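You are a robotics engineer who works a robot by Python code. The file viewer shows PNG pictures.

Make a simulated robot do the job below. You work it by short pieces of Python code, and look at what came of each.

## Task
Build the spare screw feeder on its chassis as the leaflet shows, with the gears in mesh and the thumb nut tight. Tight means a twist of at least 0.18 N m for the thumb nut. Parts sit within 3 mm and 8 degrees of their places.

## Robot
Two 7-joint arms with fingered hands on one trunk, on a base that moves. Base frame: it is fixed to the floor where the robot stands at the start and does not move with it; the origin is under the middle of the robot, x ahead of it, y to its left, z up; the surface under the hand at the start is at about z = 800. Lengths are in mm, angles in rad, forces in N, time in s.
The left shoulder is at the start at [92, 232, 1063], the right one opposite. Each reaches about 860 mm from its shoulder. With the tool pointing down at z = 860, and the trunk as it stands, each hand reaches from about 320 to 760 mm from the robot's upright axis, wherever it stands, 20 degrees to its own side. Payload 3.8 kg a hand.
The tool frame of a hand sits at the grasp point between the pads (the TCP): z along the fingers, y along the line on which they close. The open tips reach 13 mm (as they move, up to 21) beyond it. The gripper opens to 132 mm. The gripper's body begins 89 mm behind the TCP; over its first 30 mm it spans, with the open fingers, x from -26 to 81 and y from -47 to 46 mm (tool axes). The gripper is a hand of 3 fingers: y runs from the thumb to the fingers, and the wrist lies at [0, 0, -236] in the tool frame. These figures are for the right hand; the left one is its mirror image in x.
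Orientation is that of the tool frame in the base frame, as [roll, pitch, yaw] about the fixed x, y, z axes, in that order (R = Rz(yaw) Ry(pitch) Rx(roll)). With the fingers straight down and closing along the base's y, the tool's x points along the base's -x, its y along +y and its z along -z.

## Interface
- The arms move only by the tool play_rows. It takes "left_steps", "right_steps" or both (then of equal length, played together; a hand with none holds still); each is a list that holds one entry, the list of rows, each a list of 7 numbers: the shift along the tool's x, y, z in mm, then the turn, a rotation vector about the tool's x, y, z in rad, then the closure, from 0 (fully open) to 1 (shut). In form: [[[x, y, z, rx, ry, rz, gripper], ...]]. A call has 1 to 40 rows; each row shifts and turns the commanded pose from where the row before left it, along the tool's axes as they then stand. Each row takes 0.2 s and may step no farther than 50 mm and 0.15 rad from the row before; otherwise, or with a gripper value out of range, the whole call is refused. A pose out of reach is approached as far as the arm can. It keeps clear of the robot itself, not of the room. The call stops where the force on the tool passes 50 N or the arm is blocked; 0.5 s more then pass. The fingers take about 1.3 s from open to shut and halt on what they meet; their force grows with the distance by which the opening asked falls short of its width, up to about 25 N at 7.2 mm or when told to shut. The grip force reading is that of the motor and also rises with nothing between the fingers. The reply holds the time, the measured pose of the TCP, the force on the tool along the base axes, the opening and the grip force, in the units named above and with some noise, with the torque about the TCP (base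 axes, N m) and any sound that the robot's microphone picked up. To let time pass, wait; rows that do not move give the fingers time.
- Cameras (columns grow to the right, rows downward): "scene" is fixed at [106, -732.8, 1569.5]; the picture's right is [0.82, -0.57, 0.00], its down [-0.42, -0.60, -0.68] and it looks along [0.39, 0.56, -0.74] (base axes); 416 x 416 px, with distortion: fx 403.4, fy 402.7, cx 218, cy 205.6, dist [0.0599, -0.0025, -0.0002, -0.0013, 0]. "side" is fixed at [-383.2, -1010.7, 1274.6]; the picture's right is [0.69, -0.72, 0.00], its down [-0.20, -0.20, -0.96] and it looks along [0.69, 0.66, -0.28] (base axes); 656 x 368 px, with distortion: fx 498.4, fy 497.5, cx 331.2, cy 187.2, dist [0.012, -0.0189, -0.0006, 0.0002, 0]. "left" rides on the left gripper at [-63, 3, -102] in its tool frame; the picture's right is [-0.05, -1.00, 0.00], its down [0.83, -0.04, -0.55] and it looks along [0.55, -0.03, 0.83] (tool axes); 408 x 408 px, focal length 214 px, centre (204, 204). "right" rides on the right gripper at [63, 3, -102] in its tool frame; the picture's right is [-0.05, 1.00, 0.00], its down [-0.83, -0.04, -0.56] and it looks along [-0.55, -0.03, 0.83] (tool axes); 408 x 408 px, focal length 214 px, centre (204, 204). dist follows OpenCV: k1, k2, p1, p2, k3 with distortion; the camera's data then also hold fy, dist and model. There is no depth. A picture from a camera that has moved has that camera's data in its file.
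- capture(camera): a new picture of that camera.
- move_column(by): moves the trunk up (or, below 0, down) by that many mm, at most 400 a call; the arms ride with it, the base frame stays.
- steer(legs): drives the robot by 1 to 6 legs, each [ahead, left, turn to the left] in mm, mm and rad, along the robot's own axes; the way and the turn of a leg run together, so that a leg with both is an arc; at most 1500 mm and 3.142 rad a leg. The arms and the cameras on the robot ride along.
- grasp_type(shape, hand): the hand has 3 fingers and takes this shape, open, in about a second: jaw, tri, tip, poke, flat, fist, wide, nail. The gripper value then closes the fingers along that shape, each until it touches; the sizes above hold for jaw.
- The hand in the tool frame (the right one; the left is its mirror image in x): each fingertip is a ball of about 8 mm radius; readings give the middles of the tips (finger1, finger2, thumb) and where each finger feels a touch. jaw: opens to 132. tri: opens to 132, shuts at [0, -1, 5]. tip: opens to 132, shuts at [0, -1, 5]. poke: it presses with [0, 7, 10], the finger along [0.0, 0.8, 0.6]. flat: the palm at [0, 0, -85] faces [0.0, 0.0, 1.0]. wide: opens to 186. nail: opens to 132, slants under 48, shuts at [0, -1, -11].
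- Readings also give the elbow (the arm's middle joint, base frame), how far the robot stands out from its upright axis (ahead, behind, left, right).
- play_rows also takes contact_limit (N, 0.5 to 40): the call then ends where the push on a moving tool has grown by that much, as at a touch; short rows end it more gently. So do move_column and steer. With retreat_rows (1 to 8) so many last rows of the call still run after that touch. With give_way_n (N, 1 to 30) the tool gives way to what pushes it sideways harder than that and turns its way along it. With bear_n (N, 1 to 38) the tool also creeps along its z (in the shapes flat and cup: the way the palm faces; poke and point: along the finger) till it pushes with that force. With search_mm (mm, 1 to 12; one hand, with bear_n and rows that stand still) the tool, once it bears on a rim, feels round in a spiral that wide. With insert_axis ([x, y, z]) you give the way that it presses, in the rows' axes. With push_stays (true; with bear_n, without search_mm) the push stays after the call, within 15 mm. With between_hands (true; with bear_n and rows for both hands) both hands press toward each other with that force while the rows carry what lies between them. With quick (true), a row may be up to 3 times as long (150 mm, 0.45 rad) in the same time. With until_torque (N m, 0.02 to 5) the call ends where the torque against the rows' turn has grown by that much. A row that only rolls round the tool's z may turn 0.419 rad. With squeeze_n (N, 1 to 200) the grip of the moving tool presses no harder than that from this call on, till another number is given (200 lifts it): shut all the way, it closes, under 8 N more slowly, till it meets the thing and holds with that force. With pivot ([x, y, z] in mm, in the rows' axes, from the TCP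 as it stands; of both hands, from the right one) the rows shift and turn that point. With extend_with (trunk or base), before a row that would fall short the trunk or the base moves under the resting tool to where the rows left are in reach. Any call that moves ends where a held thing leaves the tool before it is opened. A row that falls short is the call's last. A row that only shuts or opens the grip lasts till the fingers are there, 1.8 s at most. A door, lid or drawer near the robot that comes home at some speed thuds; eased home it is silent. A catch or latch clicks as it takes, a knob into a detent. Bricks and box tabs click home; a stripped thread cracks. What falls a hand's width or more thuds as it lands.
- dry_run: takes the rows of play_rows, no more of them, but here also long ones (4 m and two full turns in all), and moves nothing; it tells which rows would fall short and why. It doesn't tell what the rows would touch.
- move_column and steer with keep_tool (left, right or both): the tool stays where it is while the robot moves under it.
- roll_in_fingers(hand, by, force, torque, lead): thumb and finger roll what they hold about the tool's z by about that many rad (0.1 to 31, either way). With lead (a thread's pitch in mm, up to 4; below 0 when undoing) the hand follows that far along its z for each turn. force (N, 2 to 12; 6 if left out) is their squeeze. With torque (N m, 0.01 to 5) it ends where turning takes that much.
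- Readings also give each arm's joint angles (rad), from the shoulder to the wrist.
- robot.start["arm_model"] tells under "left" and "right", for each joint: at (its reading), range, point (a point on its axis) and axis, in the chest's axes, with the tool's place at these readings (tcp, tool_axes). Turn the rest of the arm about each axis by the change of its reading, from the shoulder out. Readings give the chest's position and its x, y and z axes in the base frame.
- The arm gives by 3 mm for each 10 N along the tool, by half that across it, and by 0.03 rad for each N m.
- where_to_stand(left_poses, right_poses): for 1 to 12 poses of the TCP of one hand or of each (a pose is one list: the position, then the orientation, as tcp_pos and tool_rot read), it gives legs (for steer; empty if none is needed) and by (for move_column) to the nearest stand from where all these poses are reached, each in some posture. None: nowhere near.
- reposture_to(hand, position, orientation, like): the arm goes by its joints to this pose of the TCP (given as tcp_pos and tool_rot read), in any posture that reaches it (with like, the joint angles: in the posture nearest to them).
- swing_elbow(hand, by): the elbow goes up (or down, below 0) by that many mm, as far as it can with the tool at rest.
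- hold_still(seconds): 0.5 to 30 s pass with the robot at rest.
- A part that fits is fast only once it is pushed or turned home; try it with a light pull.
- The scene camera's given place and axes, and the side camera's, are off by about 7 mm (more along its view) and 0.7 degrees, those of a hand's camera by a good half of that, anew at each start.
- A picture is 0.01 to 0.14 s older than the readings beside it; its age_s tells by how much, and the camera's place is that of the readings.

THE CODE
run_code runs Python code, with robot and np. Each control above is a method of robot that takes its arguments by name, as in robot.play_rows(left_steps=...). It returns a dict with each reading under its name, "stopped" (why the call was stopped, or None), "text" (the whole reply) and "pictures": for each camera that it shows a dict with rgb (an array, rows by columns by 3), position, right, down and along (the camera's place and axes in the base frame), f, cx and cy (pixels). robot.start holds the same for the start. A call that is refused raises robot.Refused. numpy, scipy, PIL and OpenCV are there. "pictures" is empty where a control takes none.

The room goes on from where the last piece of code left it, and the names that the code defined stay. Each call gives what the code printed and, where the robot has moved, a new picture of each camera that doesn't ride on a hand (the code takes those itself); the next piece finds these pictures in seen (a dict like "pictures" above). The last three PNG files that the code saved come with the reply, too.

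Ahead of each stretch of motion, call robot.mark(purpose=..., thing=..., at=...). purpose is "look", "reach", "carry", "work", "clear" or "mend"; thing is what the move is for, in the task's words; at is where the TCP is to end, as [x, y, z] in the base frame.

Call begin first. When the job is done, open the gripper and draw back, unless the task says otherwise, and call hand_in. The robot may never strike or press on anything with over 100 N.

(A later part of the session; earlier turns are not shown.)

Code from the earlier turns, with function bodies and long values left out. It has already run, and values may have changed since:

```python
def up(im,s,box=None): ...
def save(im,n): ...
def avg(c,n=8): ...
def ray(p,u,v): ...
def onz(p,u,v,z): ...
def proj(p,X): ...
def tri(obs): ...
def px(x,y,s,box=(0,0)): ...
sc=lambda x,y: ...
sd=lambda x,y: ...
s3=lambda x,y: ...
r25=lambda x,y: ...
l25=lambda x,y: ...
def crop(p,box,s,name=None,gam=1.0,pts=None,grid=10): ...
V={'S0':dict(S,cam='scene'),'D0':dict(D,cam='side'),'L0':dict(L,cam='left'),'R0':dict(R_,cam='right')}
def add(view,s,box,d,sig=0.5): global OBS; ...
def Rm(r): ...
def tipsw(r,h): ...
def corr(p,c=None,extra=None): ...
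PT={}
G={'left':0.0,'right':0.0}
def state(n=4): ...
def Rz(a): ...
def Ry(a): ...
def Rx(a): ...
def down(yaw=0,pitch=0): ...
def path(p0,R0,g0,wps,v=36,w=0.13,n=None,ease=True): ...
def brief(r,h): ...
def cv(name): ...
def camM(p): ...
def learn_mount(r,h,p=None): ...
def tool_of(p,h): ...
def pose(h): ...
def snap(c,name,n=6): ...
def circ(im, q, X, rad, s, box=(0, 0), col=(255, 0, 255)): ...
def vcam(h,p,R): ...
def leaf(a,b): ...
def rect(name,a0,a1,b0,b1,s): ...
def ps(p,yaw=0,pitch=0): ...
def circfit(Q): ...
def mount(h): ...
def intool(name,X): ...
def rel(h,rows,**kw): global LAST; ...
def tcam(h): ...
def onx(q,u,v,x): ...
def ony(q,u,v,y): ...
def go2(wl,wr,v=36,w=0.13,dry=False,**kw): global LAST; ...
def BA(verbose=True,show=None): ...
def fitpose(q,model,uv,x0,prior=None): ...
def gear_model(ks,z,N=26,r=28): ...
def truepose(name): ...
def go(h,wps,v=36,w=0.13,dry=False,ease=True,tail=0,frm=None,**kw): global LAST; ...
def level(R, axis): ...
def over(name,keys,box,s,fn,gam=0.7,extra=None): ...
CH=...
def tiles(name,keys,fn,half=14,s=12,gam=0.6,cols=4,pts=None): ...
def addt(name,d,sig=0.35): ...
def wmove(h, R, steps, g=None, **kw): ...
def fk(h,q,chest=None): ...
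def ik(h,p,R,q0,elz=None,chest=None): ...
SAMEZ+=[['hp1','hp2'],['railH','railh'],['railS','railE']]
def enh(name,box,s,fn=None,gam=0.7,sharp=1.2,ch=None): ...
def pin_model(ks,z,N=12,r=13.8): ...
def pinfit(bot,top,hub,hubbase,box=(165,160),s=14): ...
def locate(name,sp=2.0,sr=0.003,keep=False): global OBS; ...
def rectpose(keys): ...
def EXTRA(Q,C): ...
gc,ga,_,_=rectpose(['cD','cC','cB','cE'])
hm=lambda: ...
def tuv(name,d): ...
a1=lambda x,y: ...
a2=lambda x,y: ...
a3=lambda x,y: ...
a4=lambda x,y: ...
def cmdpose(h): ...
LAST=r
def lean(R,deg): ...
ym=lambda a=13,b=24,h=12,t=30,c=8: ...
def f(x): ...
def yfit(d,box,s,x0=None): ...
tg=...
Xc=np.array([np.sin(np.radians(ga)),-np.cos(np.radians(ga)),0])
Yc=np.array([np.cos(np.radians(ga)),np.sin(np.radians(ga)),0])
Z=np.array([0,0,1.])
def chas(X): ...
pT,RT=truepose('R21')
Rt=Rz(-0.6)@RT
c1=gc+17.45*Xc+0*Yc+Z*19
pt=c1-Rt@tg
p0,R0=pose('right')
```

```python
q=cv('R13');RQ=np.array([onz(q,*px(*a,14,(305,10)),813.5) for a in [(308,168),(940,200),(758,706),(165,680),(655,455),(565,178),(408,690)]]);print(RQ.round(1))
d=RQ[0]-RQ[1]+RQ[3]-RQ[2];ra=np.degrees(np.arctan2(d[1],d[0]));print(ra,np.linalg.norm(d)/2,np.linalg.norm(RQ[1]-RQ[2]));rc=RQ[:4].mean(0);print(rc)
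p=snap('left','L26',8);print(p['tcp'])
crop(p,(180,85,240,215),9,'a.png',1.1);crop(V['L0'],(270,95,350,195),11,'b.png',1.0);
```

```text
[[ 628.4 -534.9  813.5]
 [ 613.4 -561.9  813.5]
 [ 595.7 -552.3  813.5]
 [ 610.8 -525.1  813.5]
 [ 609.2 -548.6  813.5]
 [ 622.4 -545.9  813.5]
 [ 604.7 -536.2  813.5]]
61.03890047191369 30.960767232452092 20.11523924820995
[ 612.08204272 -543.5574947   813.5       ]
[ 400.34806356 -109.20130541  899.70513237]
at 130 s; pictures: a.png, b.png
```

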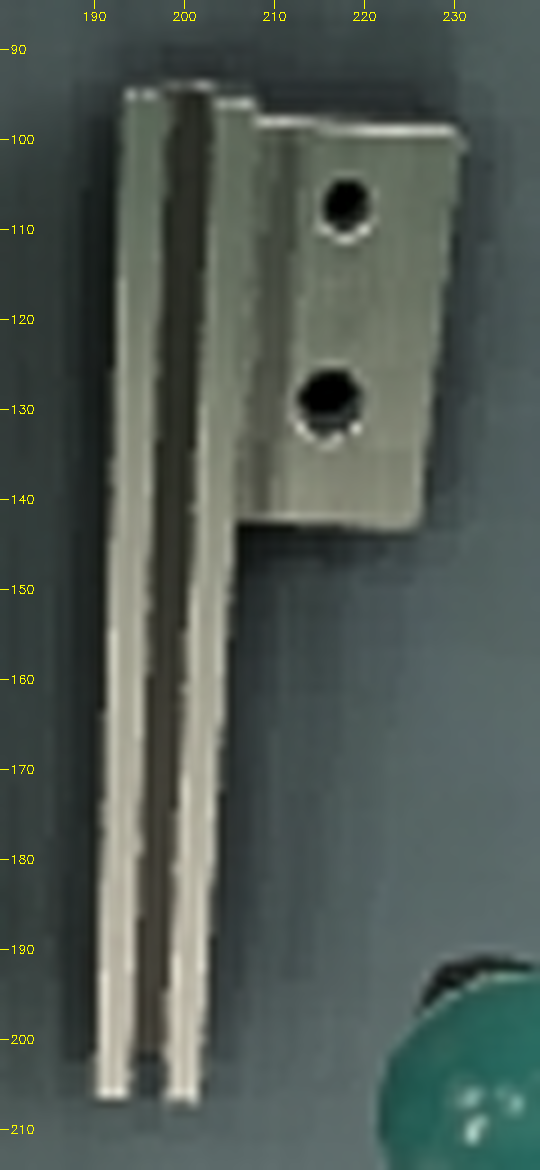

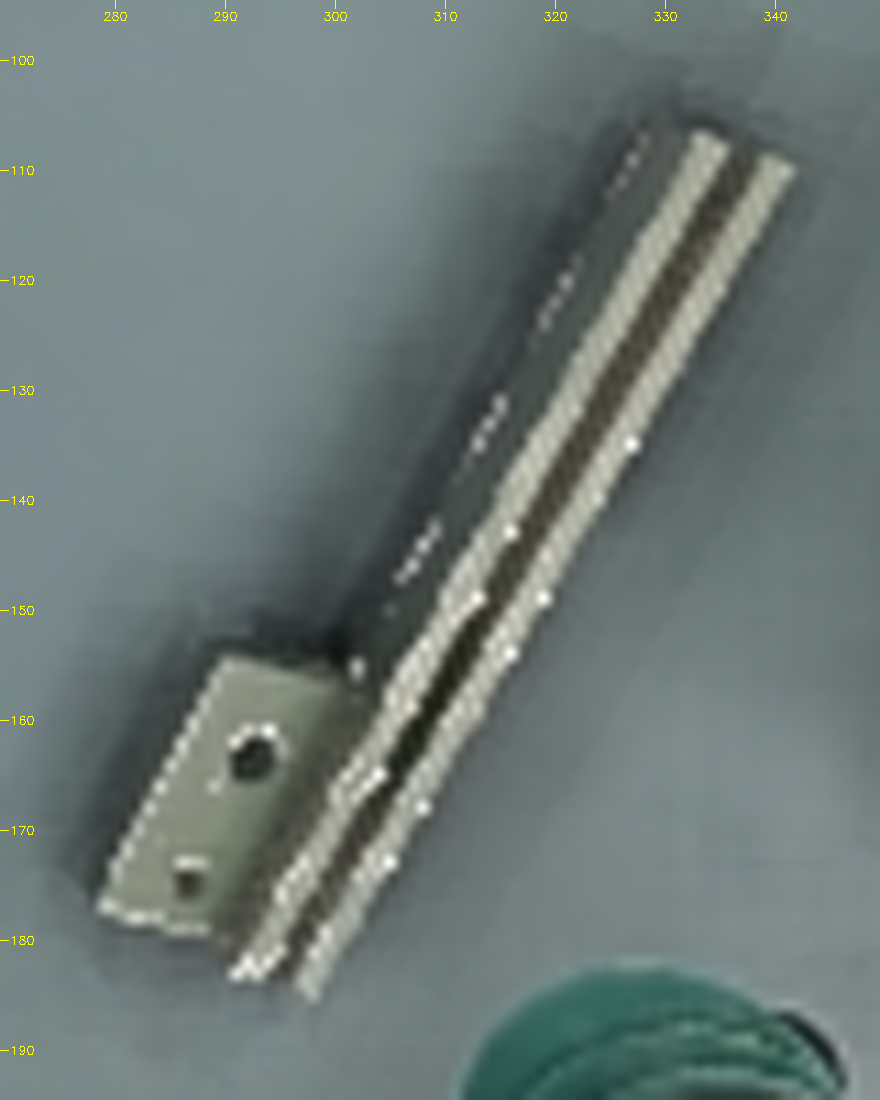

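```python
add('L26',9,(180,85),dict(rS1=(122,90),rS2=(257,98),rE1=(93,1102),rE2=(198,1106),fS=(465,127),fE=(417,530),railh=(346,208),railH=(328,404)),0.35)
add('L19',8,(140,55),dict(rS2=(175,530),rS1=(222,617),rE2=(1010,137),rE1=(1036,249),fS=(127,358),fE=(396,225)),0.35)
add('L0',11,(270,95),dict(rE2=(697,129),rE1=(797,163),fS=(95,907),fE=(225,655),rS1=(313,1002),rS2=(228,975)),0.5)
SAMEZ+=[['rS1','rS2','rE1','rE2'],['fS','fE','railH','railh']]
RK=['rS1','rS2','rE1','rE2','fS','fE','railH','railh']
_old={k:PT[k].copy() for k in CH}
BA(show=RK+['stud','spin','cB'])
shift=np.mean([PT[k]-_old[k] for k in CH],0);print('shift',shift)
for k in['H1','H2','H3','H4','Hp1','Hp2']: PT[k]=PT[k]+shift
gc=gc+shift
d=PT['rE1']+PT['rE2']-PT['rS1']-PT['rS2'];rl=np.degrees(np.arctan2(d[1],d[0]));ex=d/np.linalg.norm(d);ey=np.cross(Z,ex)
O=(PT['rS1']+PT['rS2'])/2;O=O+ex*((PT['railH']-O)@ex);O[2]=800.3
RM={k:np.array([(PT[k]-O)@ex,(PT[k]-O)@ey,PT[k][2]-O[2]]) for k in RK};print(rl,O,{k:v.round(1).tolist() for k,v in RM.items()})
print({k:chas(PT[k]).tolist() for k in['stud','spin','post','blk','blk3','H1']})
print(truepose('L26'))
```

```text
cost 155.84487846824607 450
scene [1.23 0.19 0.11] [ 6.5 -2.   1.8]
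side [-0.32 -0.13 -0.15] [ 1.1 -0.5  3.6]
left [0.3  0.41 0.18] [ 1.   1.2 -0.1]
right [-0.31  0.08  0.4 ] [ 1.3 -1.6 -3. ]
[('cE', 'S0', [0.1, -1.1]), ('blk', 'D0', [-0.1, 1.4]), ('f5', 'D0', [1.6, -0.4]), ('f7', 'D0', [0.2, 1.3]), ('pinion', 'R0', [0.0, 1.4]), ('spin', 'L19', [0.3, -1.1]), ('h2', 'R3', [1.3, 0.0]), ('cC', 'R3', [1.1, 0.2]), ('cG', 'L25', [0.3, 1.1])]
{'L0': [0.0, 0.1, -0.3], 'R0': [0.1, 0.3, -0.7], 'L1': [0.7, -0.0, 0.0], 'L2': [0.0, -0.2, -0.2], 'L3': [0.5, 0.5, -0.1], 'L19': [0.2, -0.3, -0.2], 'R1': [0.3, 1.3, 0.4], 'L20': [-0.6, 1.6, -0.1], 'R2': [0.7, -0.5, 0.3], 'L21': [0.6, 0.1, 0.0], 'L24': [-0.4, -0.4, 2.2], 'L25': [-0.6, -0.1, -0.3], 'R3': [1.2, -0.2, 0.4], 'R4b': [0.8, 0.3, 0.0], 'R8': [-1.5, 0.1, -0.3], 'R9': [-1.3, -1.3, -0.3], 'R13': [-1.4, -0.5, -0.1], 'L26': [-0.5, -0.4, 0.2]}
rS1 [358.4, -109.1, 813.6]; rS2 [360.8, -97.5, 813.6]; rE1 [463.6, -131.7, 813.6]; rE2 [466.1, -119.6, 813.6]; fS [367.1, -79.1, 807.2]; fE [403.2, -86.9, 807.2]; railH [389.6, -94.3, 807.2]; railh [372.0, -90.5, 807.2]; stud [448.2, -262.6, 919.4]; spin [449.3, -244.5, 894.2]; cB [373.1, -382.9, 867.9]
shift [0.03926639 0.16361136 0.00834255]
-11.990917674969301 [ 386.4324961  -109.01691686  800.3       ] {'rS1': [-27.4, -6.0, 13.3], 'rS2': [-27.5, 6.0, 13.3], 'rE1': [80.2, -6.1, 13.3], 'rE2': [80.1, 6.1, 13.3], 'fS': [-25.2, 25.3, 6.9], 'fE': [11.8, 25.2, 6.9], 'railH': [-0.0, 15.0, 6.9], 'railh': [-18.0, 15.1, 6.9]}
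{'stud': [-81.96, 14.62, 51.56], 'spin': [-100.15, 14.79, 26.31], 'post': [-127.36, -0.6, 42.03], 'blk': [-70.0, -8.16, 19.32], 'blk3': [-106.97, 25.88, 19.22], 'H1': [-42.0, 54.0, 50.3]}
(array([ 399.96246035, -109.76033044,  899.29609773]), array([[ 0.97915661, -0.20305333,  0.00465565],
       [-0.20306677, -0.97916139,  0.00261732],
       [ 0.00402718, -0.00350817, -0.99998574]]))
at 130 s; pictures: none, as the robot has not moved
```

```python
import inspect
import os
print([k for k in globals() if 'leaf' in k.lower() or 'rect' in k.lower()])
print(os.listdir('pics')[:40])
snap('left','L27');snap('scene','S2');snap('side','D4')
crop(V['L27'],(0,0,408,408),2,'a.png',0.8,grid=50)
crop(V['S2'],(0,0,416,416),2,'b.png',0.8,grid=50)
crop(V['D4'],(0,0,656,368),2,'c.png',0.8,grid=50)
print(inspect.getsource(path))
print(LAST['text'])
```

```text
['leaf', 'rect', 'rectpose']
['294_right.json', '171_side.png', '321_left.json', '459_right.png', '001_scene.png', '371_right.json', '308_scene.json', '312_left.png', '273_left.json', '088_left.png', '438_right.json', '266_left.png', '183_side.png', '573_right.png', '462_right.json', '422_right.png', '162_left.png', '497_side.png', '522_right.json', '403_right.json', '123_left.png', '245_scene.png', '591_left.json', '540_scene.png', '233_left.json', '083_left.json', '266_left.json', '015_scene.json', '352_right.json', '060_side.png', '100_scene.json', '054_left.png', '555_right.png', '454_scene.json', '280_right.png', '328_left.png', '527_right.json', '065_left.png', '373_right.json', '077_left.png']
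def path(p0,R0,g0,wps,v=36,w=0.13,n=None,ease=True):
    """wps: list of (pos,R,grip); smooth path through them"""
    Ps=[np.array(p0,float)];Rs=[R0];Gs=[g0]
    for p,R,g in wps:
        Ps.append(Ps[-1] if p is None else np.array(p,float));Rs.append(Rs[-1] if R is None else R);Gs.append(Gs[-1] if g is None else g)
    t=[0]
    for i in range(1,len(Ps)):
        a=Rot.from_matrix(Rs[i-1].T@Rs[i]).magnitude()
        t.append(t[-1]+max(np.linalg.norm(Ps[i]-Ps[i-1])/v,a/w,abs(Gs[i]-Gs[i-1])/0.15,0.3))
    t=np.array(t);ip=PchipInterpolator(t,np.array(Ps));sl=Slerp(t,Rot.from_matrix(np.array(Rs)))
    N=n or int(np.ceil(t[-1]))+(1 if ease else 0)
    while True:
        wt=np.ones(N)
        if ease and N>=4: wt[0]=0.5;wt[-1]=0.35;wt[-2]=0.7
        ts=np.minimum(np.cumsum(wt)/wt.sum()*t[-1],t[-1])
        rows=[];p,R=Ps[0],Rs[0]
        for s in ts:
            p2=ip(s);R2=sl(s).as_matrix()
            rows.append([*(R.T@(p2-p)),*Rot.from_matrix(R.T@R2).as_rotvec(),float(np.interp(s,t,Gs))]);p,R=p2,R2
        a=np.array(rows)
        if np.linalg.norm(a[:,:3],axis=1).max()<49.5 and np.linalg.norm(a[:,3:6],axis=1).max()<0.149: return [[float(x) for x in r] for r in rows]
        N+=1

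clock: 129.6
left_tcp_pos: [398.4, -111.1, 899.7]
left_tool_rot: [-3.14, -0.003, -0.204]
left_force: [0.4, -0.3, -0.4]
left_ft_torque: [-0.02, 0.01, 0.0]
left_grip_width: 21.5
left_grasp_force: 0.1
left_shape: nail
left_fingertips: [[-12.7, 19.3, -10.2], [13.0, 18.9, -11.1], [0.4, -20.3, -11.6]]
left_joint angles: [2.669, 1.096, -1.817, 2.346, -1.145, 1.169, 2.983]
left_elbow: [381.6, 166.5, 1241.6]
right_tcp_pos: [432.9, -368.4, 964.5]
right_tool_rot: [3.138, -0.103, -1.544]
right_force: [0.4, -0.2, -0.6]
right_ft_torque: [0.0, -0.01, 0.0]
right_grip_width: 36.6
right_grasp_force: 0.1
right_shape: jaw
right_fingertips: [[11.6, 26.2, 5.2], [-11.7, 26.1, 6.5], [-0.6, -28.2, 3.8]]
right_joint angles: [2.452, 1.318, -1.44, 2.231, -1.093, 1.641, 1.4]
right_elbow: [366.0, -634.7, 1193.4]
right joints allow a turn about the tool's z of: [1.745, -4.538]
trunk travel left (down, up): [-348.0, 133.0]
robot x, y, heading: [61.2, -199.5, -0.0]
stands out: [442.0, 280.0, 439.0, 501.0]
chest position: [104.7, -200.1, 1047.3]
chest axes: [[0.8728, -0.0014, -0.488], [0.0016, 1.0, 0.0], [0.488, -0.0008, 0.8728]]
at 130 s; pictures: a.png, b.png, c.png
```

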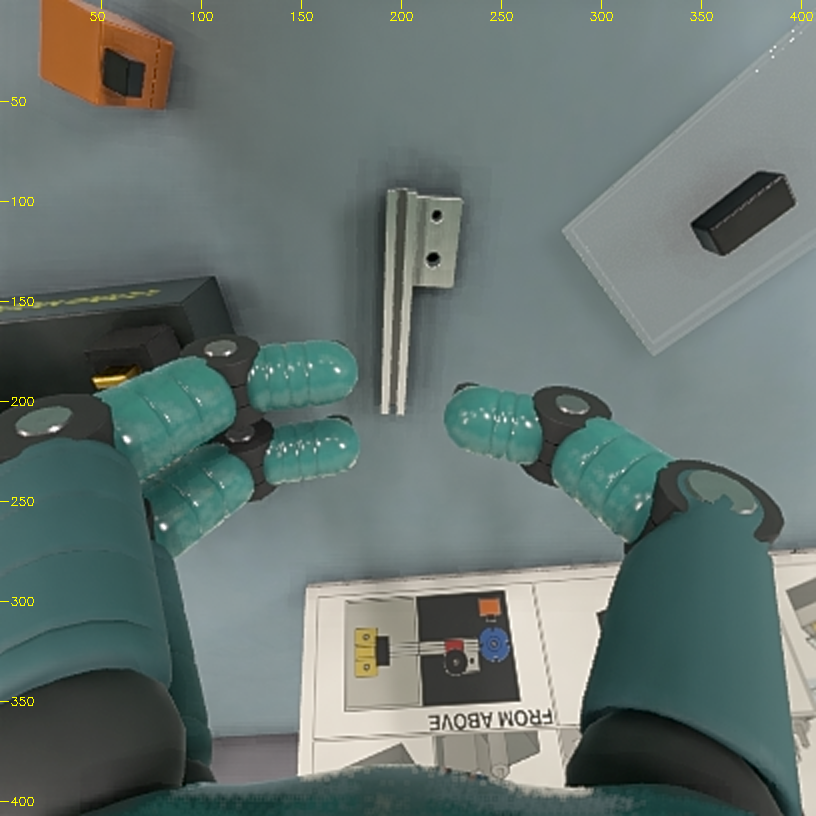

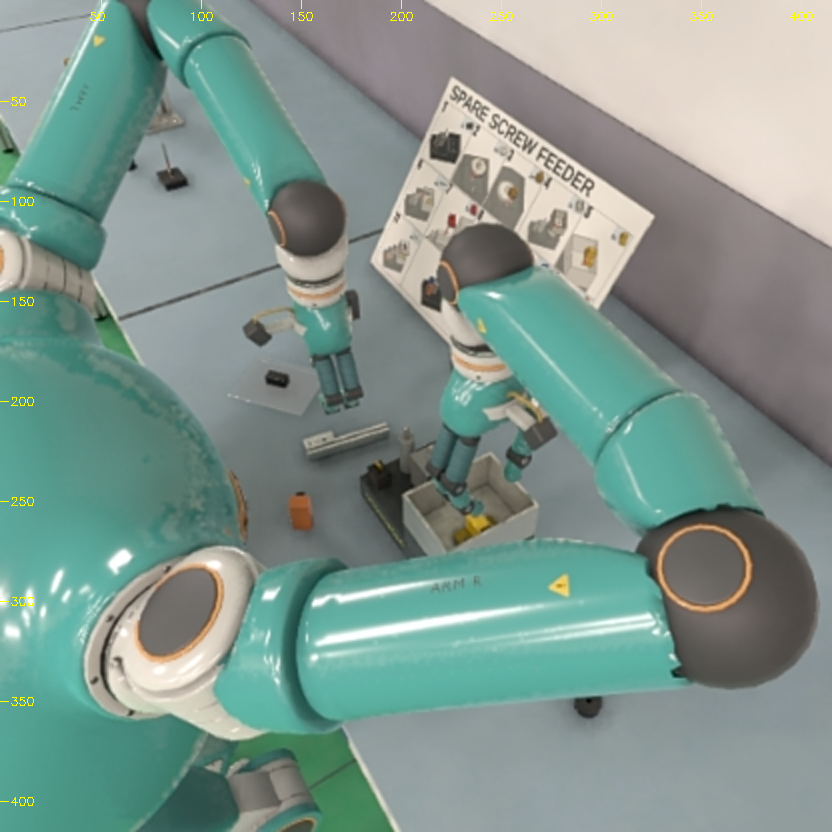

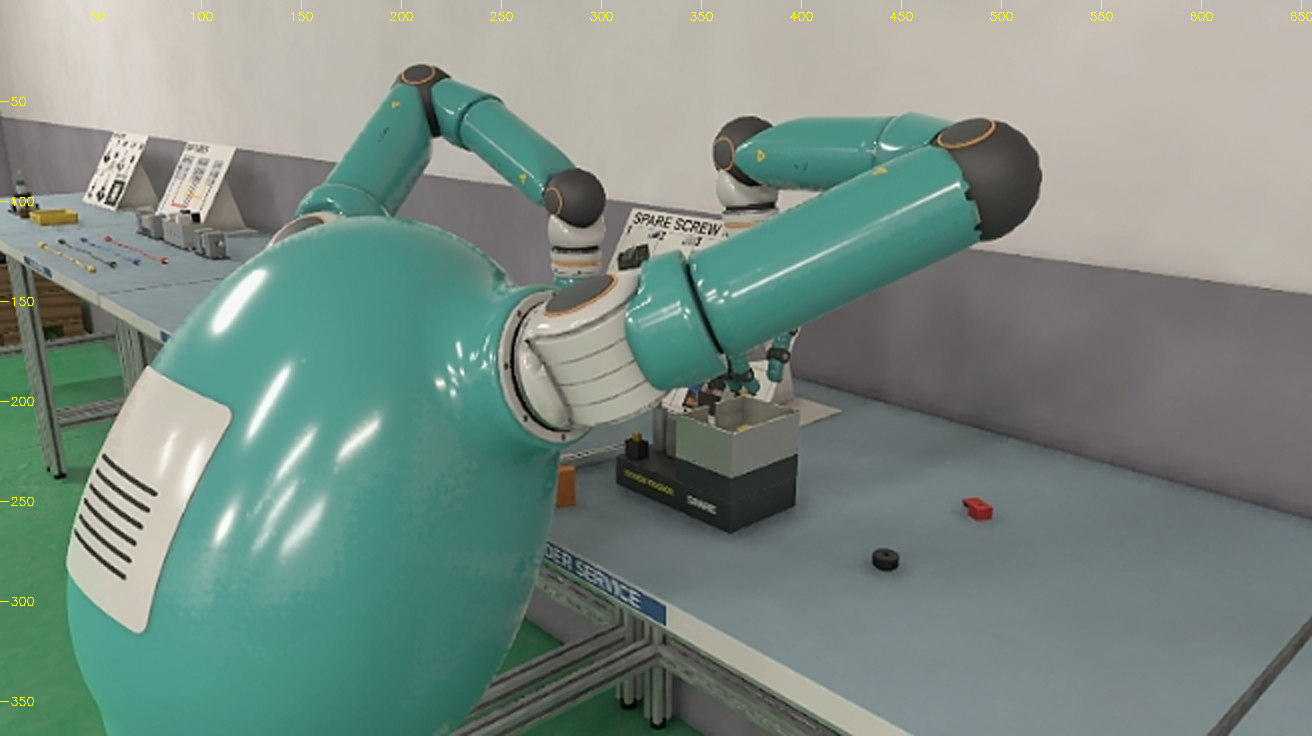

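```python
for k in V:
    if V[k]['cam'] in('left','right'): print(k,V[k]['tcp'].round(0),np.degrees(np.arctan2(-V[k]['R'][1,0],-V[k]['R'][0,0])).round(0),end='; ')
print(RM)
```

```text
L0 [439.  37. 988.] 0.0; R0 [ 289. -234. 1070.] -0.0; L1 [ 652. -104.  945.] -3.0; L2 [659.  69. 943.] 1.0; L3 [552.  25. 875.] 0.0; L4 [550.  22. 825.] 0.0; L5 [552.  21. 817.] 0.0; L6 [554.  86. 870.] 0.0; L7 [555.  85. 827.] 0.0; L8 [555.  85. 822.] 0.0; L9 [556.  86. 852.] 0.0; L10 [555.  85. 825.] -0.0; L11 [555.  84. 823.] -0.0; L12 [555.  85. 836.] -0.0; L13 [555.  85. 846.] 0.0; L14 [555.  88. 811.] -0.0; L15 [555.  87. 805.] -0.0; L16 [555.  89. 827.] -0.0; L17 [555.  88. 804.] -0.0; L18 [555.  89. 836.] -0.0; L19 [ 385. -132.  938.] 52.0; R1 [ 439. -344. 1001.] -0.0; L20 [ 443. -331.  937.] 52.0; R2 [ 497. -545. 1001.] -0.0; L21 [ 442. -347.  868.] 52.0; L22 [ 443. -347.  864.] 52.0; L23 [ 441. -347.  845.] 50.0; L24 [ 427. -365.  936.] 62.0; L25 [ 400. -109.  900.] 168.0; R3 [ 592. -359.  941.] 100.0; R4 [ 614. -298.  845.] 100.0; R4b [ 614. -298.  845.] 100.0; R5 [ 613. -298.  805.] 100.0; R6 [ 613. -298.  805.] 100.0; R7 [ 612. -297.  825.] 100.0; R8 [ 405. -345.  888.] 174.0; R9 [ 400. -343.  869.] 166.0; R10 [ 401. -343.  866.] 166.0; R11 [ 402. -343.  859.] 166.0; R12 [ 401. -344.  878.] 166.0; R13 [ 588. -422.  896.] 156.0; R14 [ 590. -422.  844.] 156.0; R15 [ 428. -345.  924.] 87.0; R16 [ 429. -343.  907.] 87.0; R17 [ 429. -344.  906.] 87.0; R18 [ 770. -454.  867.] 119.0; R19 [ 771. -452.  833.] 116.0; R20 [ 772. -450.  833.] 116.0; R21 [ 430. -362.  930.] 87.0; R22 [ 428. -362.  903.] 87.0; R23 [ 432. -369.  965.] 91.0; L26 [ 400. -109.  900.] 168.0; L27 [ 400. -109.  900.] 168.0; {'rS1': array([-27.42051035,  -5.95409415,  13.26541207]), 'rS2': array([-27.50871428,   5.95409415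,  13.25337724]), 'rE1': array([80.16569128, -6.14723616, 13.25857394]), 'rE2': array([80.10972789,  6.14723616, 13.25239076]), 'fS': array([-25.17081263,  25.25972024,   6.89549363]), 'fE': array([11.8477663 , 25.15774958,  6.93114514]), 'railH': array([-4.82060980e-04,  1.50467773e+01,  6.91778707e+00]), 'railh': array([-17.96974629,  15.1176169 ,   6.9169966 ])}
at 130 s; pictures: none, as the robot has not moved
```

```python
a=rect('L1',0.0,1.0,0.0,0.62,3.2);save(a,'a.png')
b=rect('L2',0.0,0.6,0.0,0.62,4.5);save(b,'b.png')
print(a.shape,b.shape)
```

```text
(596, 1349, 3) (839, 1138, 3)
at 130 s; pictures: a.png, b.png
```

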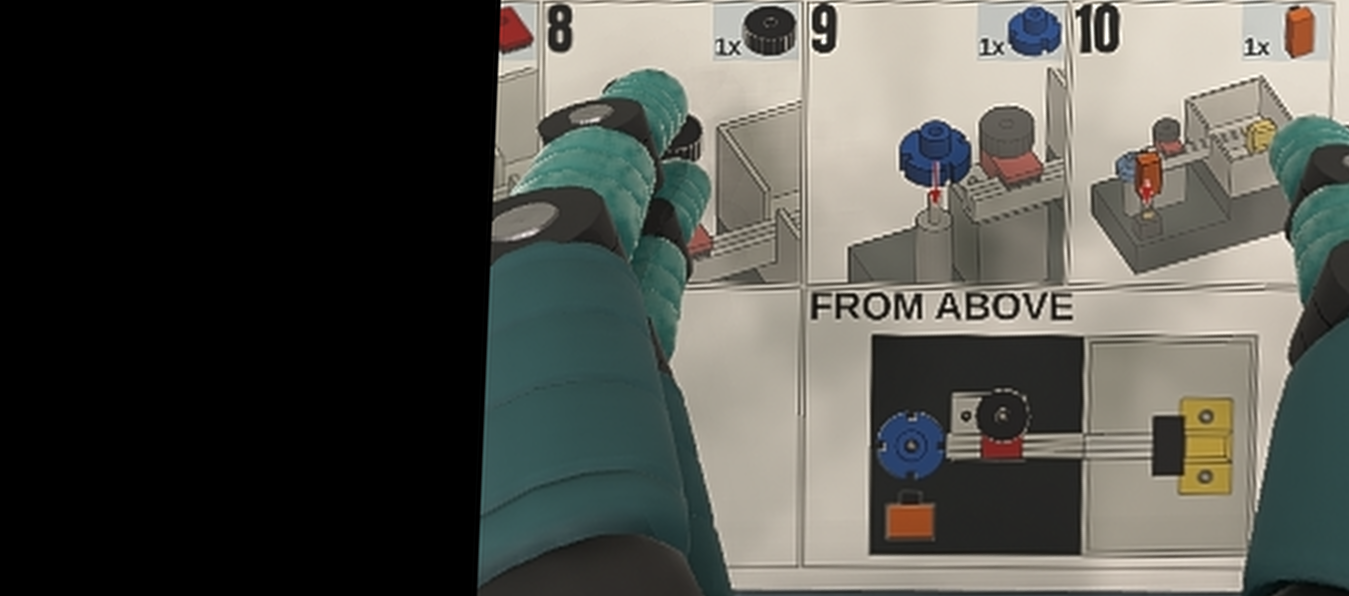

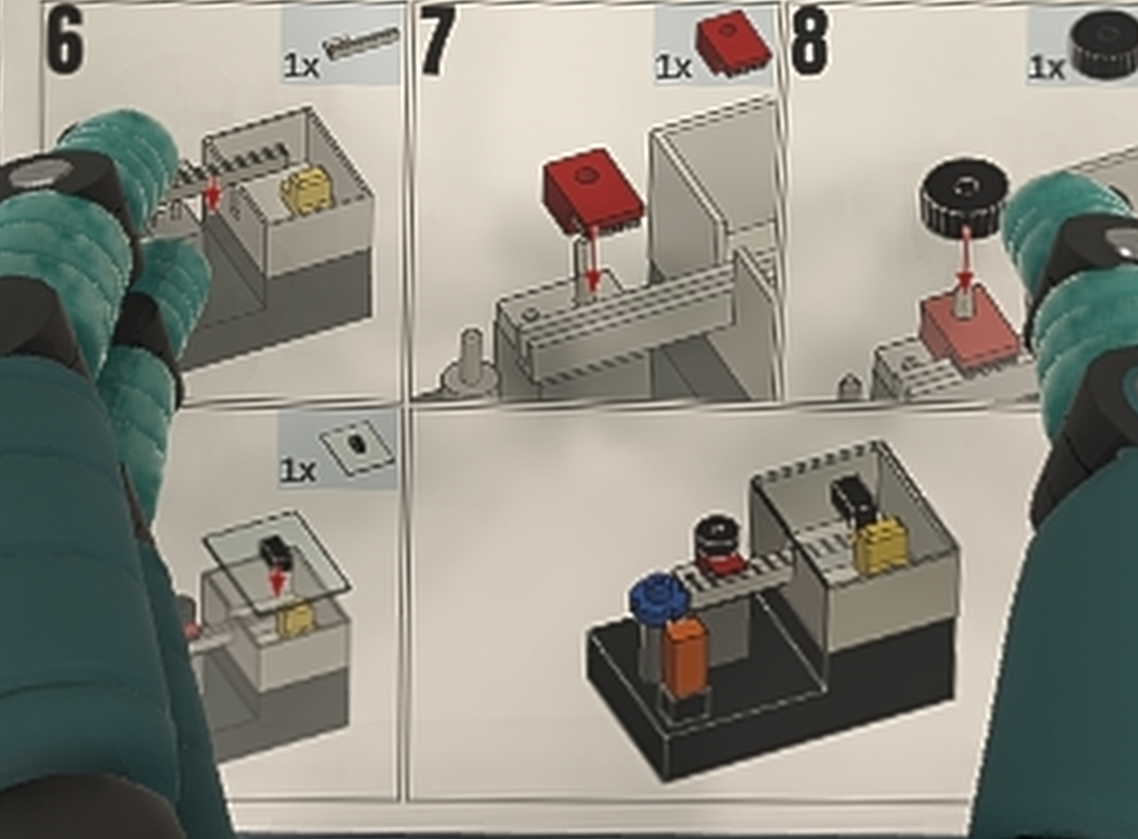

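```python
t=tcam('left')
def onx(q,u,v,x):
    o,d=ray(q,u,v);return o+d*(x-o[0])/d[0]
for n,(u,v),x in [('thumbDIP',(286,202),-9),('thumbPIP',(361,245),-10),('f1DIP',(110.5,174),-21.5),('f1PIP',(22,211),-22.5),('thumbnail',(232,192.5),-4)]:
    print(n,onx(t,u,v,x).round(1))
for k in ['L13','L14','L15','L17','L18','L23','L24','L26']: print(k,V[k]['tips'].round(1).tolist())
print(truepose('L26')[0],O,ex,ey)
Rr=down(180+rl)
pk=O+4*ex+9.6*ey
print(pk,Rr.round(2))
for y,z in [(72,-48),(52,-18)]:
    for x in(-12.7,12.7): print((np.r_[pk[:2],797.3]+Rr@np.array([x,y,z])).round(1))
go('left',[(np.r_[pk[:2],860],Rr,0.686),(np.r_[pk[:2],803],Rr,0.686)],dry=True,frm='L26')
crop(V['L27'],(100,150,330,260),5,'a.png',0.7)
```

```text
thumbDIP [ -9.  -40.6 -17.4]
thumbPIP [-10.  -58.3 -46.5]
f1DIP [-21.5  38.4 -21. ]
f1PIP [-22.5  53.9 -50.3]
thumbnail [ -4.  -17.1  -1.8]
L13 [[-11.9, 21.7, -11.0], [12.3, 20.9, -11.0], [-1.0, -23.0, -12.3]]
L14 [[-11.9, 21.7, -11.0], [12.3, 20.9, -11.0], [-1.0, -23.0, -12.3]]
L15 [[-12.2, 19.1, -11.5], [12.2, 13.1, -10.7], [-0.2, -17.2, -12.4]]
L17 [[-12.6, 12.3, -10.6], [12.0, 8.7, -10.9], [-0.8, -14.6, -11.3]]
L18 [[-12.6, 12.3, -10.6], [11.6, 8.2, -11.1], [0.2, -13.6, -12.4]]
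L23 [[-11.8, 10.4, -11.0], [11.6, 8.2, -11.1], [0.3, -12.9, -12.2]]
L24 [[-12.7, 19.3, -10.2], [12.4, 17.9, -11.4], [0.4, -20.3, -11.6]]
L26 [[-12.7, 19.3, -10.2], [13.0, 18.9, -11.1], [0.4, -20.3, -11.6]]
[ 399.96246035 -109.76033044  899.29609773] [ 386.4324961  -109.01691686  800.3       ] [ 9.78180545e-01 -2.07756636e-01 -3.63589213e-05] [ 0.20775664  0.97818055 -0.        ]
[ 392.33968198 -100.45741017  800.29985456] [[ 0.98 -0.21  0.  ]
 [-0.21 -0.98  0.  ]
 [ 0.    0.   -1.  ]]
[ 365.  -168.2  845.3]
[ 389.8 -173.5  845.3]
[ 369.1 -148.7  815.3]
[ 394.  -154.   815.3]
4 every row is in reach
left fingertips at the last pose, as now bent (base frame): [[375.0, -118.0, 814.0], [399.0, -123.0, 814.0], [395.0, -82.0, 815.0]]
at 130 s; pictures: scene, side, a.png
```

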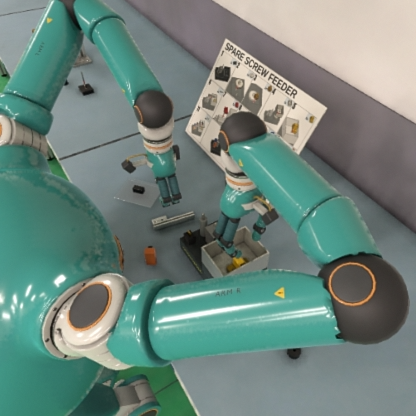

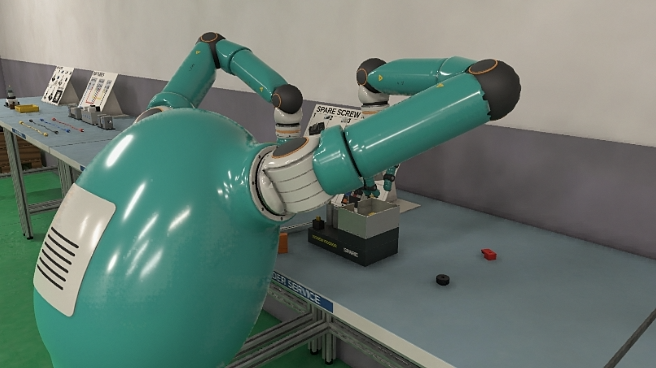

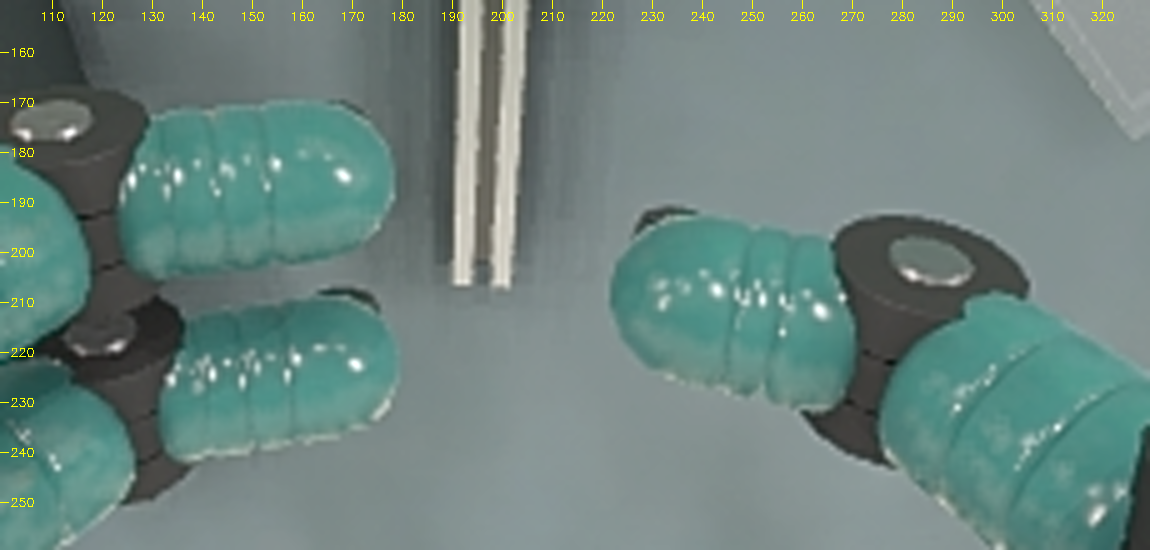

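```python
pl=np.r_[pk[:2],808.]
Rred=down(ra+90)
wl=[(np.r_[pk[:2]+[1,-1],868],Rr,0.686),(pl,Rr,0.686)]
wr=[(np.array([520,-455,955.]),down(121),0.69),(np.array([612,-543.6,868.]),Rred,0.66)]
go2(wl,wr,dry=True)
robot.mark(purpose='reach',thing='rail',at=pl.tolist())
r=go2(wl,wr,v=32)
snap('left','L28');snap('right','R24')
over('L28',['rS1','rS2','rE1','rE2','fS','fE','railH','railh'],(100,60,330,300),4,'a.png')
crop(V['R24'],(0,0,408,408),2,'b.png',0.8,grid=50)
```

```text
10 every row is in reach
left fingertips at the last pose, as now bent (base frame): [[375.0, -118.0, 819.0], [398.0, -123.0, 819.0], [395.0, -83.0, 820.0]]
right fingertips at the last pose, as now bent (base frame): [[611.0, -571.0, 864.0], [590.0, -560.0, 862.0], [626.0, -518.0, 864.0]]
t 132.1 stopped: None | left [388.9, -101.9, 808.2] [3.139, 0.004, -0.211] F [-0.5, -0.1, 0.9] T [0.0, 0.0, -0.02] w 39.1 gf 0.0 j [2.902, 0.754, -2.41, 2.405, -1.258, 0.555, 3.018]
    left joints allow a turn about the tool's z of: [6.109, 0.0]
    right joints allow a turn about the tool's z of: [3.491, -2.443]
t 132.1 stopped: None | right [613.2, -543.0, 867.5] [3.139, 0.002, -0.501] F [1.3, -0.9, 0.0] T [0.02, 0.0, 0.01] w 43.4 gf 0.0 j [2.068, 1.452, -1.517, 1.592, -1.347, 1.485, -0.49]
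    left joints allow a turn about the tool's z of: [6.109, 0.0]
    right joints allow a turn about the tool's z of: [3.491, -2.443]
at 132 s; pictures: scene, side, a.png, b.png
```

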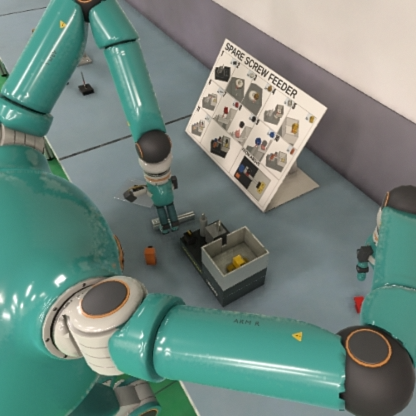

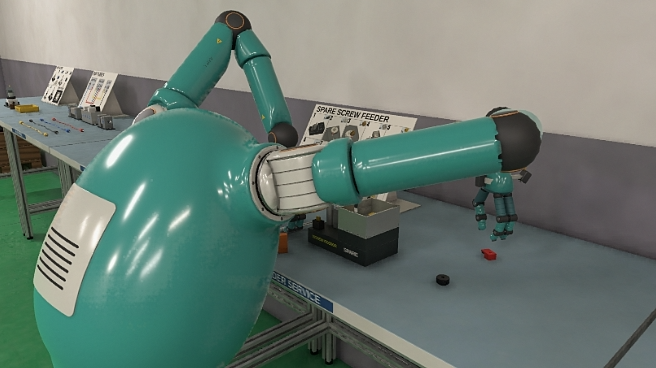

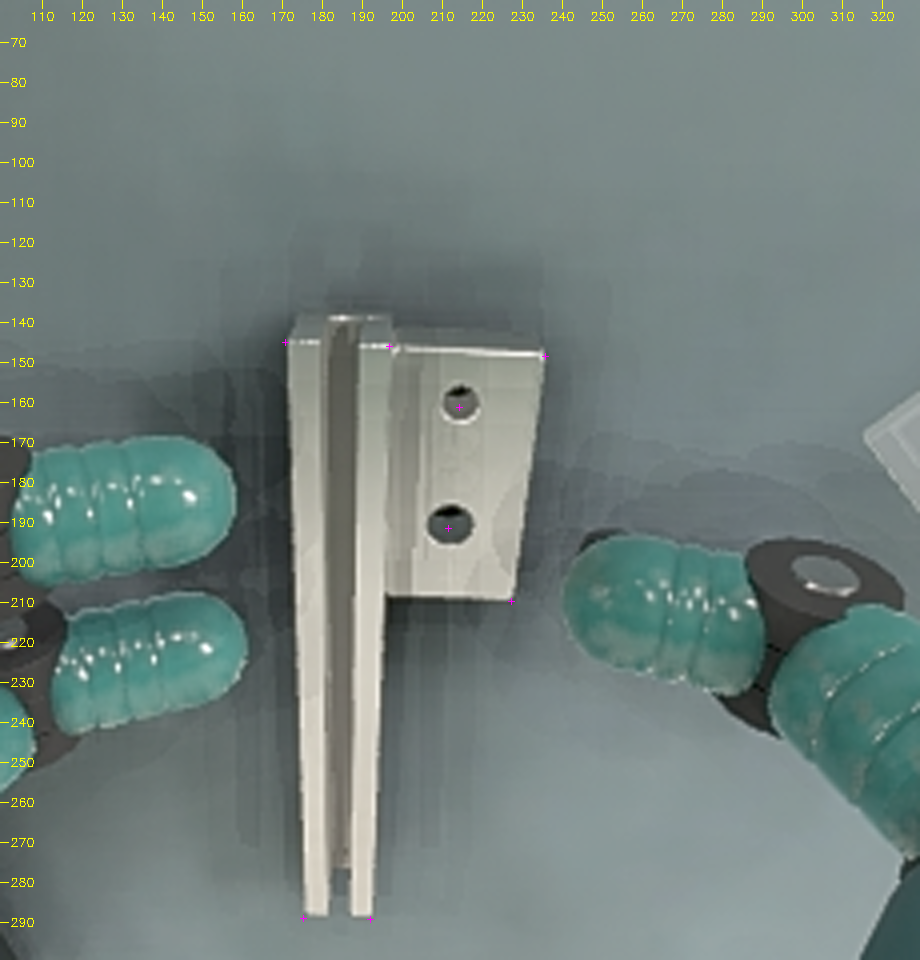

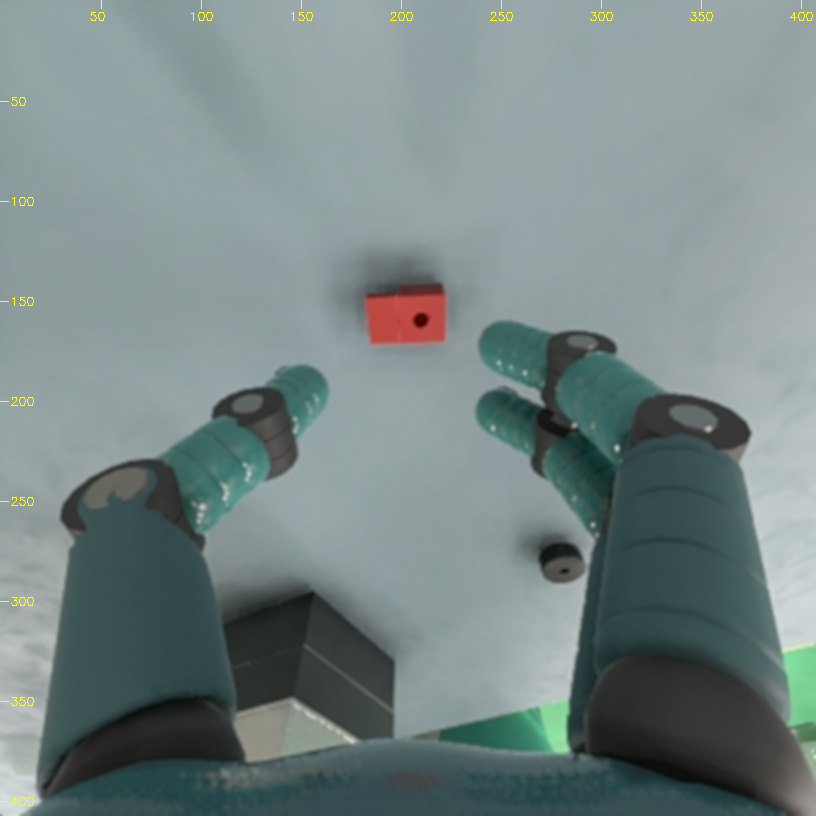

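```python
RK=['rS1','rS2','rE1','rE2','fS','fE','railH','railh']
tiles('L28',RK,'a.png',half=10,s=14,gam=0.9)
p=V['L28'];print(p['tcp'],[ (k,intool('L28',PT[k]).round(1).tolist()) for k in RK]);print(LAST['left_fingertips'])
```

```text
[ 390.6748551 -100.8638007  808.0659773] [('rS1', [-29.9, 14.8, -5.5]), ('rS2', [-30.0, 2.9, -5.5]), ('rE1', [77.7, 15.0, -5.5]), ('rE2', [77.7, 2.7, -5.5]), ('fS', [-27.6, -16.4, 0.9]), ('fE', [9.4, -16.3, 0.8]), ('railH', [-2.5, -6.2, 0.8]), ('railh', [-20.4, -6.3, 0.9])]
[[-12.0, 28.8, -11.4], [11.9, 28.7, -10.8], [0.3, -30.3, -11.9]]
at 132 s; pictures: a.png
```

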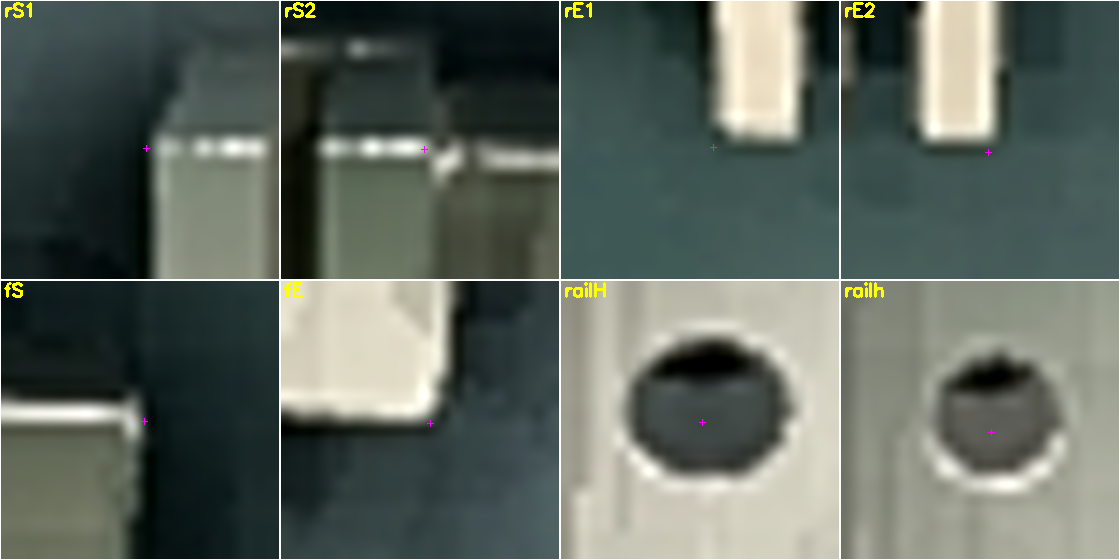

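```python
addt('L28',{'rS1':(155,147),'rS2':(434,148),'rE1':(716,138),'rE2':(997,143),'fS':(139,414),'fE':(437,419),'railH':(708,406),'railh':(998,416)})
BA(show=RK+['stud','spin','post','H1','H4'])
tp,tR=truepose('L28')
for k in RK: print(k,(tR.T@(PT[k]-tp)).round(1))
```

```text
cost 158.87853079610406 466
scene [1.23 0.19 0.11] [ 6.5 -2.   1.7]
side [-0.32 -0.13 -0.15] [ 1.1 -0.4  3.4]
left [0.3  0.41 0.18] [ 0.9  1.3 -0.2]
right [-0.31  0.07  0.4 ] [ 1.4 -1.6 -3. ]
[('cE', 'S0', [0.1, -1.1]), ('blk', 'D0', [-0.0, 1.4]), ('f5', 'D0', [1.6, -0.4]), ('f7', 'D0', [0.2, 1.3]), ('pinion', 'R0', [0.0, 1.4]), ('lid3', 'L3', [1.1, 0.8]), ('spin', 'L19', [0.2, -1.1]), ('h2', 'R3', [1.3, 0.0]), ('cC', 'R3', [1.1, 0.2]), ('cG', 'L25', [0.3, 1.1])]
{'L0': [0.0, 0.1, -0.2], 'R0': [0.1, 0.3, -0.7], 'L1': [0.7, -0.0, 0.0], 'L2': [0.0, -0.2, -0.2], 'L3': [0.4, 0.4, -0.0], 'L19': [0.2, -0.3, -0.1], 'R1': [0.3, 1.3, 0.4], 'L20': [-0.6, 1.6, -0.0], 'R2': [0.7, -0.5, 0.3], 'L21': [0.7, 0.1, 0.1], 'L24': [-0.3, -0.4, 2.2], 'L25': [-0.5, -0.2, -0.3], 'R3': [1.2, -0.2, 0.4], 'R4b': [0.8, 0.3, 0.0], 'R8': [-1.5, 0.1, -0.3], 'R9': [-1.3, -1.3, -0.3], 'R13': [-1.4, -0.5, -0.1], 'L26': [-0.4, -0.4, 0.3], 'L28': [-0.1, 0.3, -0.3]}
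rS1 [358.5, -109.1, 813.7]; rS2 [360.9, -97.4, 813.7]; rE1 [463.5, -131.7, 813.7]; rE2 [466.0, -119.5, 813.7]; fS [367.1, -79.2, 807.0]; fE [403.4, -86.8, 807.1]; railH [389.5, -94.2, 807.0]; railh [371.9, -90.4, 807.0]; stud [448.2, -262.6, 919.4]; spin [449.3, -244.5, 894.1]; post [435.3, -216.5, 909.8]; H1 [485.5, -304.6, 918.2]; H4 [377.6, -299.0, 918.2]
rS1 [-29.9  14.6  -5.2]
rS2 [-30.    2.7  -5.2]
rE1 [77.6 14.8 -5.2]
rE2 [77.5  2.4 -5.2]
fS [-27.7 -16.4   1.5]
fE [  9.4 -16.6   1.4]
railH [-2.6 -6.4  1.5]
railh [-20.6  -6.5   1.5]
at 132 s; pictures: none, as the robot has not moved
```

```python
robot.mark(purpose='reach',thing='rail',at=[390.7,-100.9,797.5])
g=G['left']
r=rel('left',[[0,0,4,0,0,0,g],[0,0,3,0,0,0,g]]+[[0,0,0,0,0,0,g]]*3,bear_n=2.5)
print(r['left_fingertips'])
if r['left_tcp_pos'][2]<799.5:
    r=rel('left',[[0,0,0,0,0,0,1]]*7,bear_n=2,squeeze_n=10)
print(r['text'])
snap('left','L29')
crop(V['L29'],(100,60,330,300),4,'a.png',0.8)
```

```text
t 133.2 stopped: None | left [390.7, -102.1, 798.7] [3.139, 0.004, -0.211] F [0.6, 0.2, 0.1] T [-0.01, -0.02, 0.03] w 39.1 gf 0.0 j [2.915, 0.684, -2.466, 2.402, -1.267, 0.469, 3.03]
    left_mean force: [0.26, -0.01, -0.3]
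    left joints allow a turn about the tool's z of: [6.109, 0.0]
[[-12.0, 28.8, -11.4], [11.9, 28.7, -10.8], [0.3, -30.3, -11.9]]
t 136.0 stopped: None | left [389.6, -102.0, 796.3] [3.139, 0.004, -0.211] F [-0.3, -0.5, 2.5] T [-0.05, -0.01, 0.0] w 26.0 gf 10.6 j [2.92, 0.672, -2.477, 2.4, -1.262, 0.456, 3.028]
    left_mean force: [-0.19, -0.43, 2.62]
    left_touch: [[-11.9, 14.4, -10.8], [10.9, 13.9, -11.2], [0.2, -16.4, -10.5]]
    left joints allow a turn about the tool's z of: [6.109, 0.0]
clock: 136.0
left_tcp_pos: [389.6, -102.0, 796.3]
left_tool_rot: [3.139, 0.004, -0.211]
left_force: [-0.3, -0.5, 2.5]
left_mean force: [-0.19, -0.43, 2.62]
left_ft_torque: [-0.05, -0.01, 0.0]
left_grip_width: 26.0
left_grasp_force: 10.6
left_shape: nail
left_fingertips: [[-11.9, 20.1, -10.8], [11.6, 20.3, -11.8], [-0.5, -23.8, -13.1]]
left_touch: [[-11.9, 14.4, -10.8], [10.9, 13.9, -11.2], [0.2, -16.4, -10.5]]
left_joint angles: [2.92, 0.672, -2.477, 2.4, -1.262, 0.456, 3.028]
left_elbow: [375.2, 38.0, 1297.2]
right_tcp_pos: [613.0, -542.7, 867.9]
right_tool_rot: [3.139, -0.001, -0.503]
right_force: [0.2, 0.2, -0.6]
right_mean force: [0.0, 0.04, -0.06]
right_ft_torque: [0.04, -0.02, 0.02]
right_grip_width: 43.4
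right_grasp_force: 0.0
right_shape: jaw
right_fingertips: [[11.6, 30.5, 4.7], [-12.2, 30.7, 5.8], [0.2, -30.6, 4.5]]
right_joint angles: [2.068, 1.452, -1.517, 1.593, -1.347, 1.485, -0.487]
right_elbow: [349.9, -683.2, 1124.7]
left joints allow a turn about the tool's z of: [6.109, 0.0]
trunk travel left (down, up): [-348.0, 133.0]
robot x, y, heading: [61.2, -199.5, -0.0]
stands out: [635.0, 280.0, 314.0, 556.0]
chest position: [104.6, -200.1, 1047.2]
chest axes: [[0.8728, -0.0014, -0.4881], [0.0016, 1.0, 0.0], [0.4881, -0.0008, 0.8728]]
at 136 s; pictures: scene, side, a.png
```

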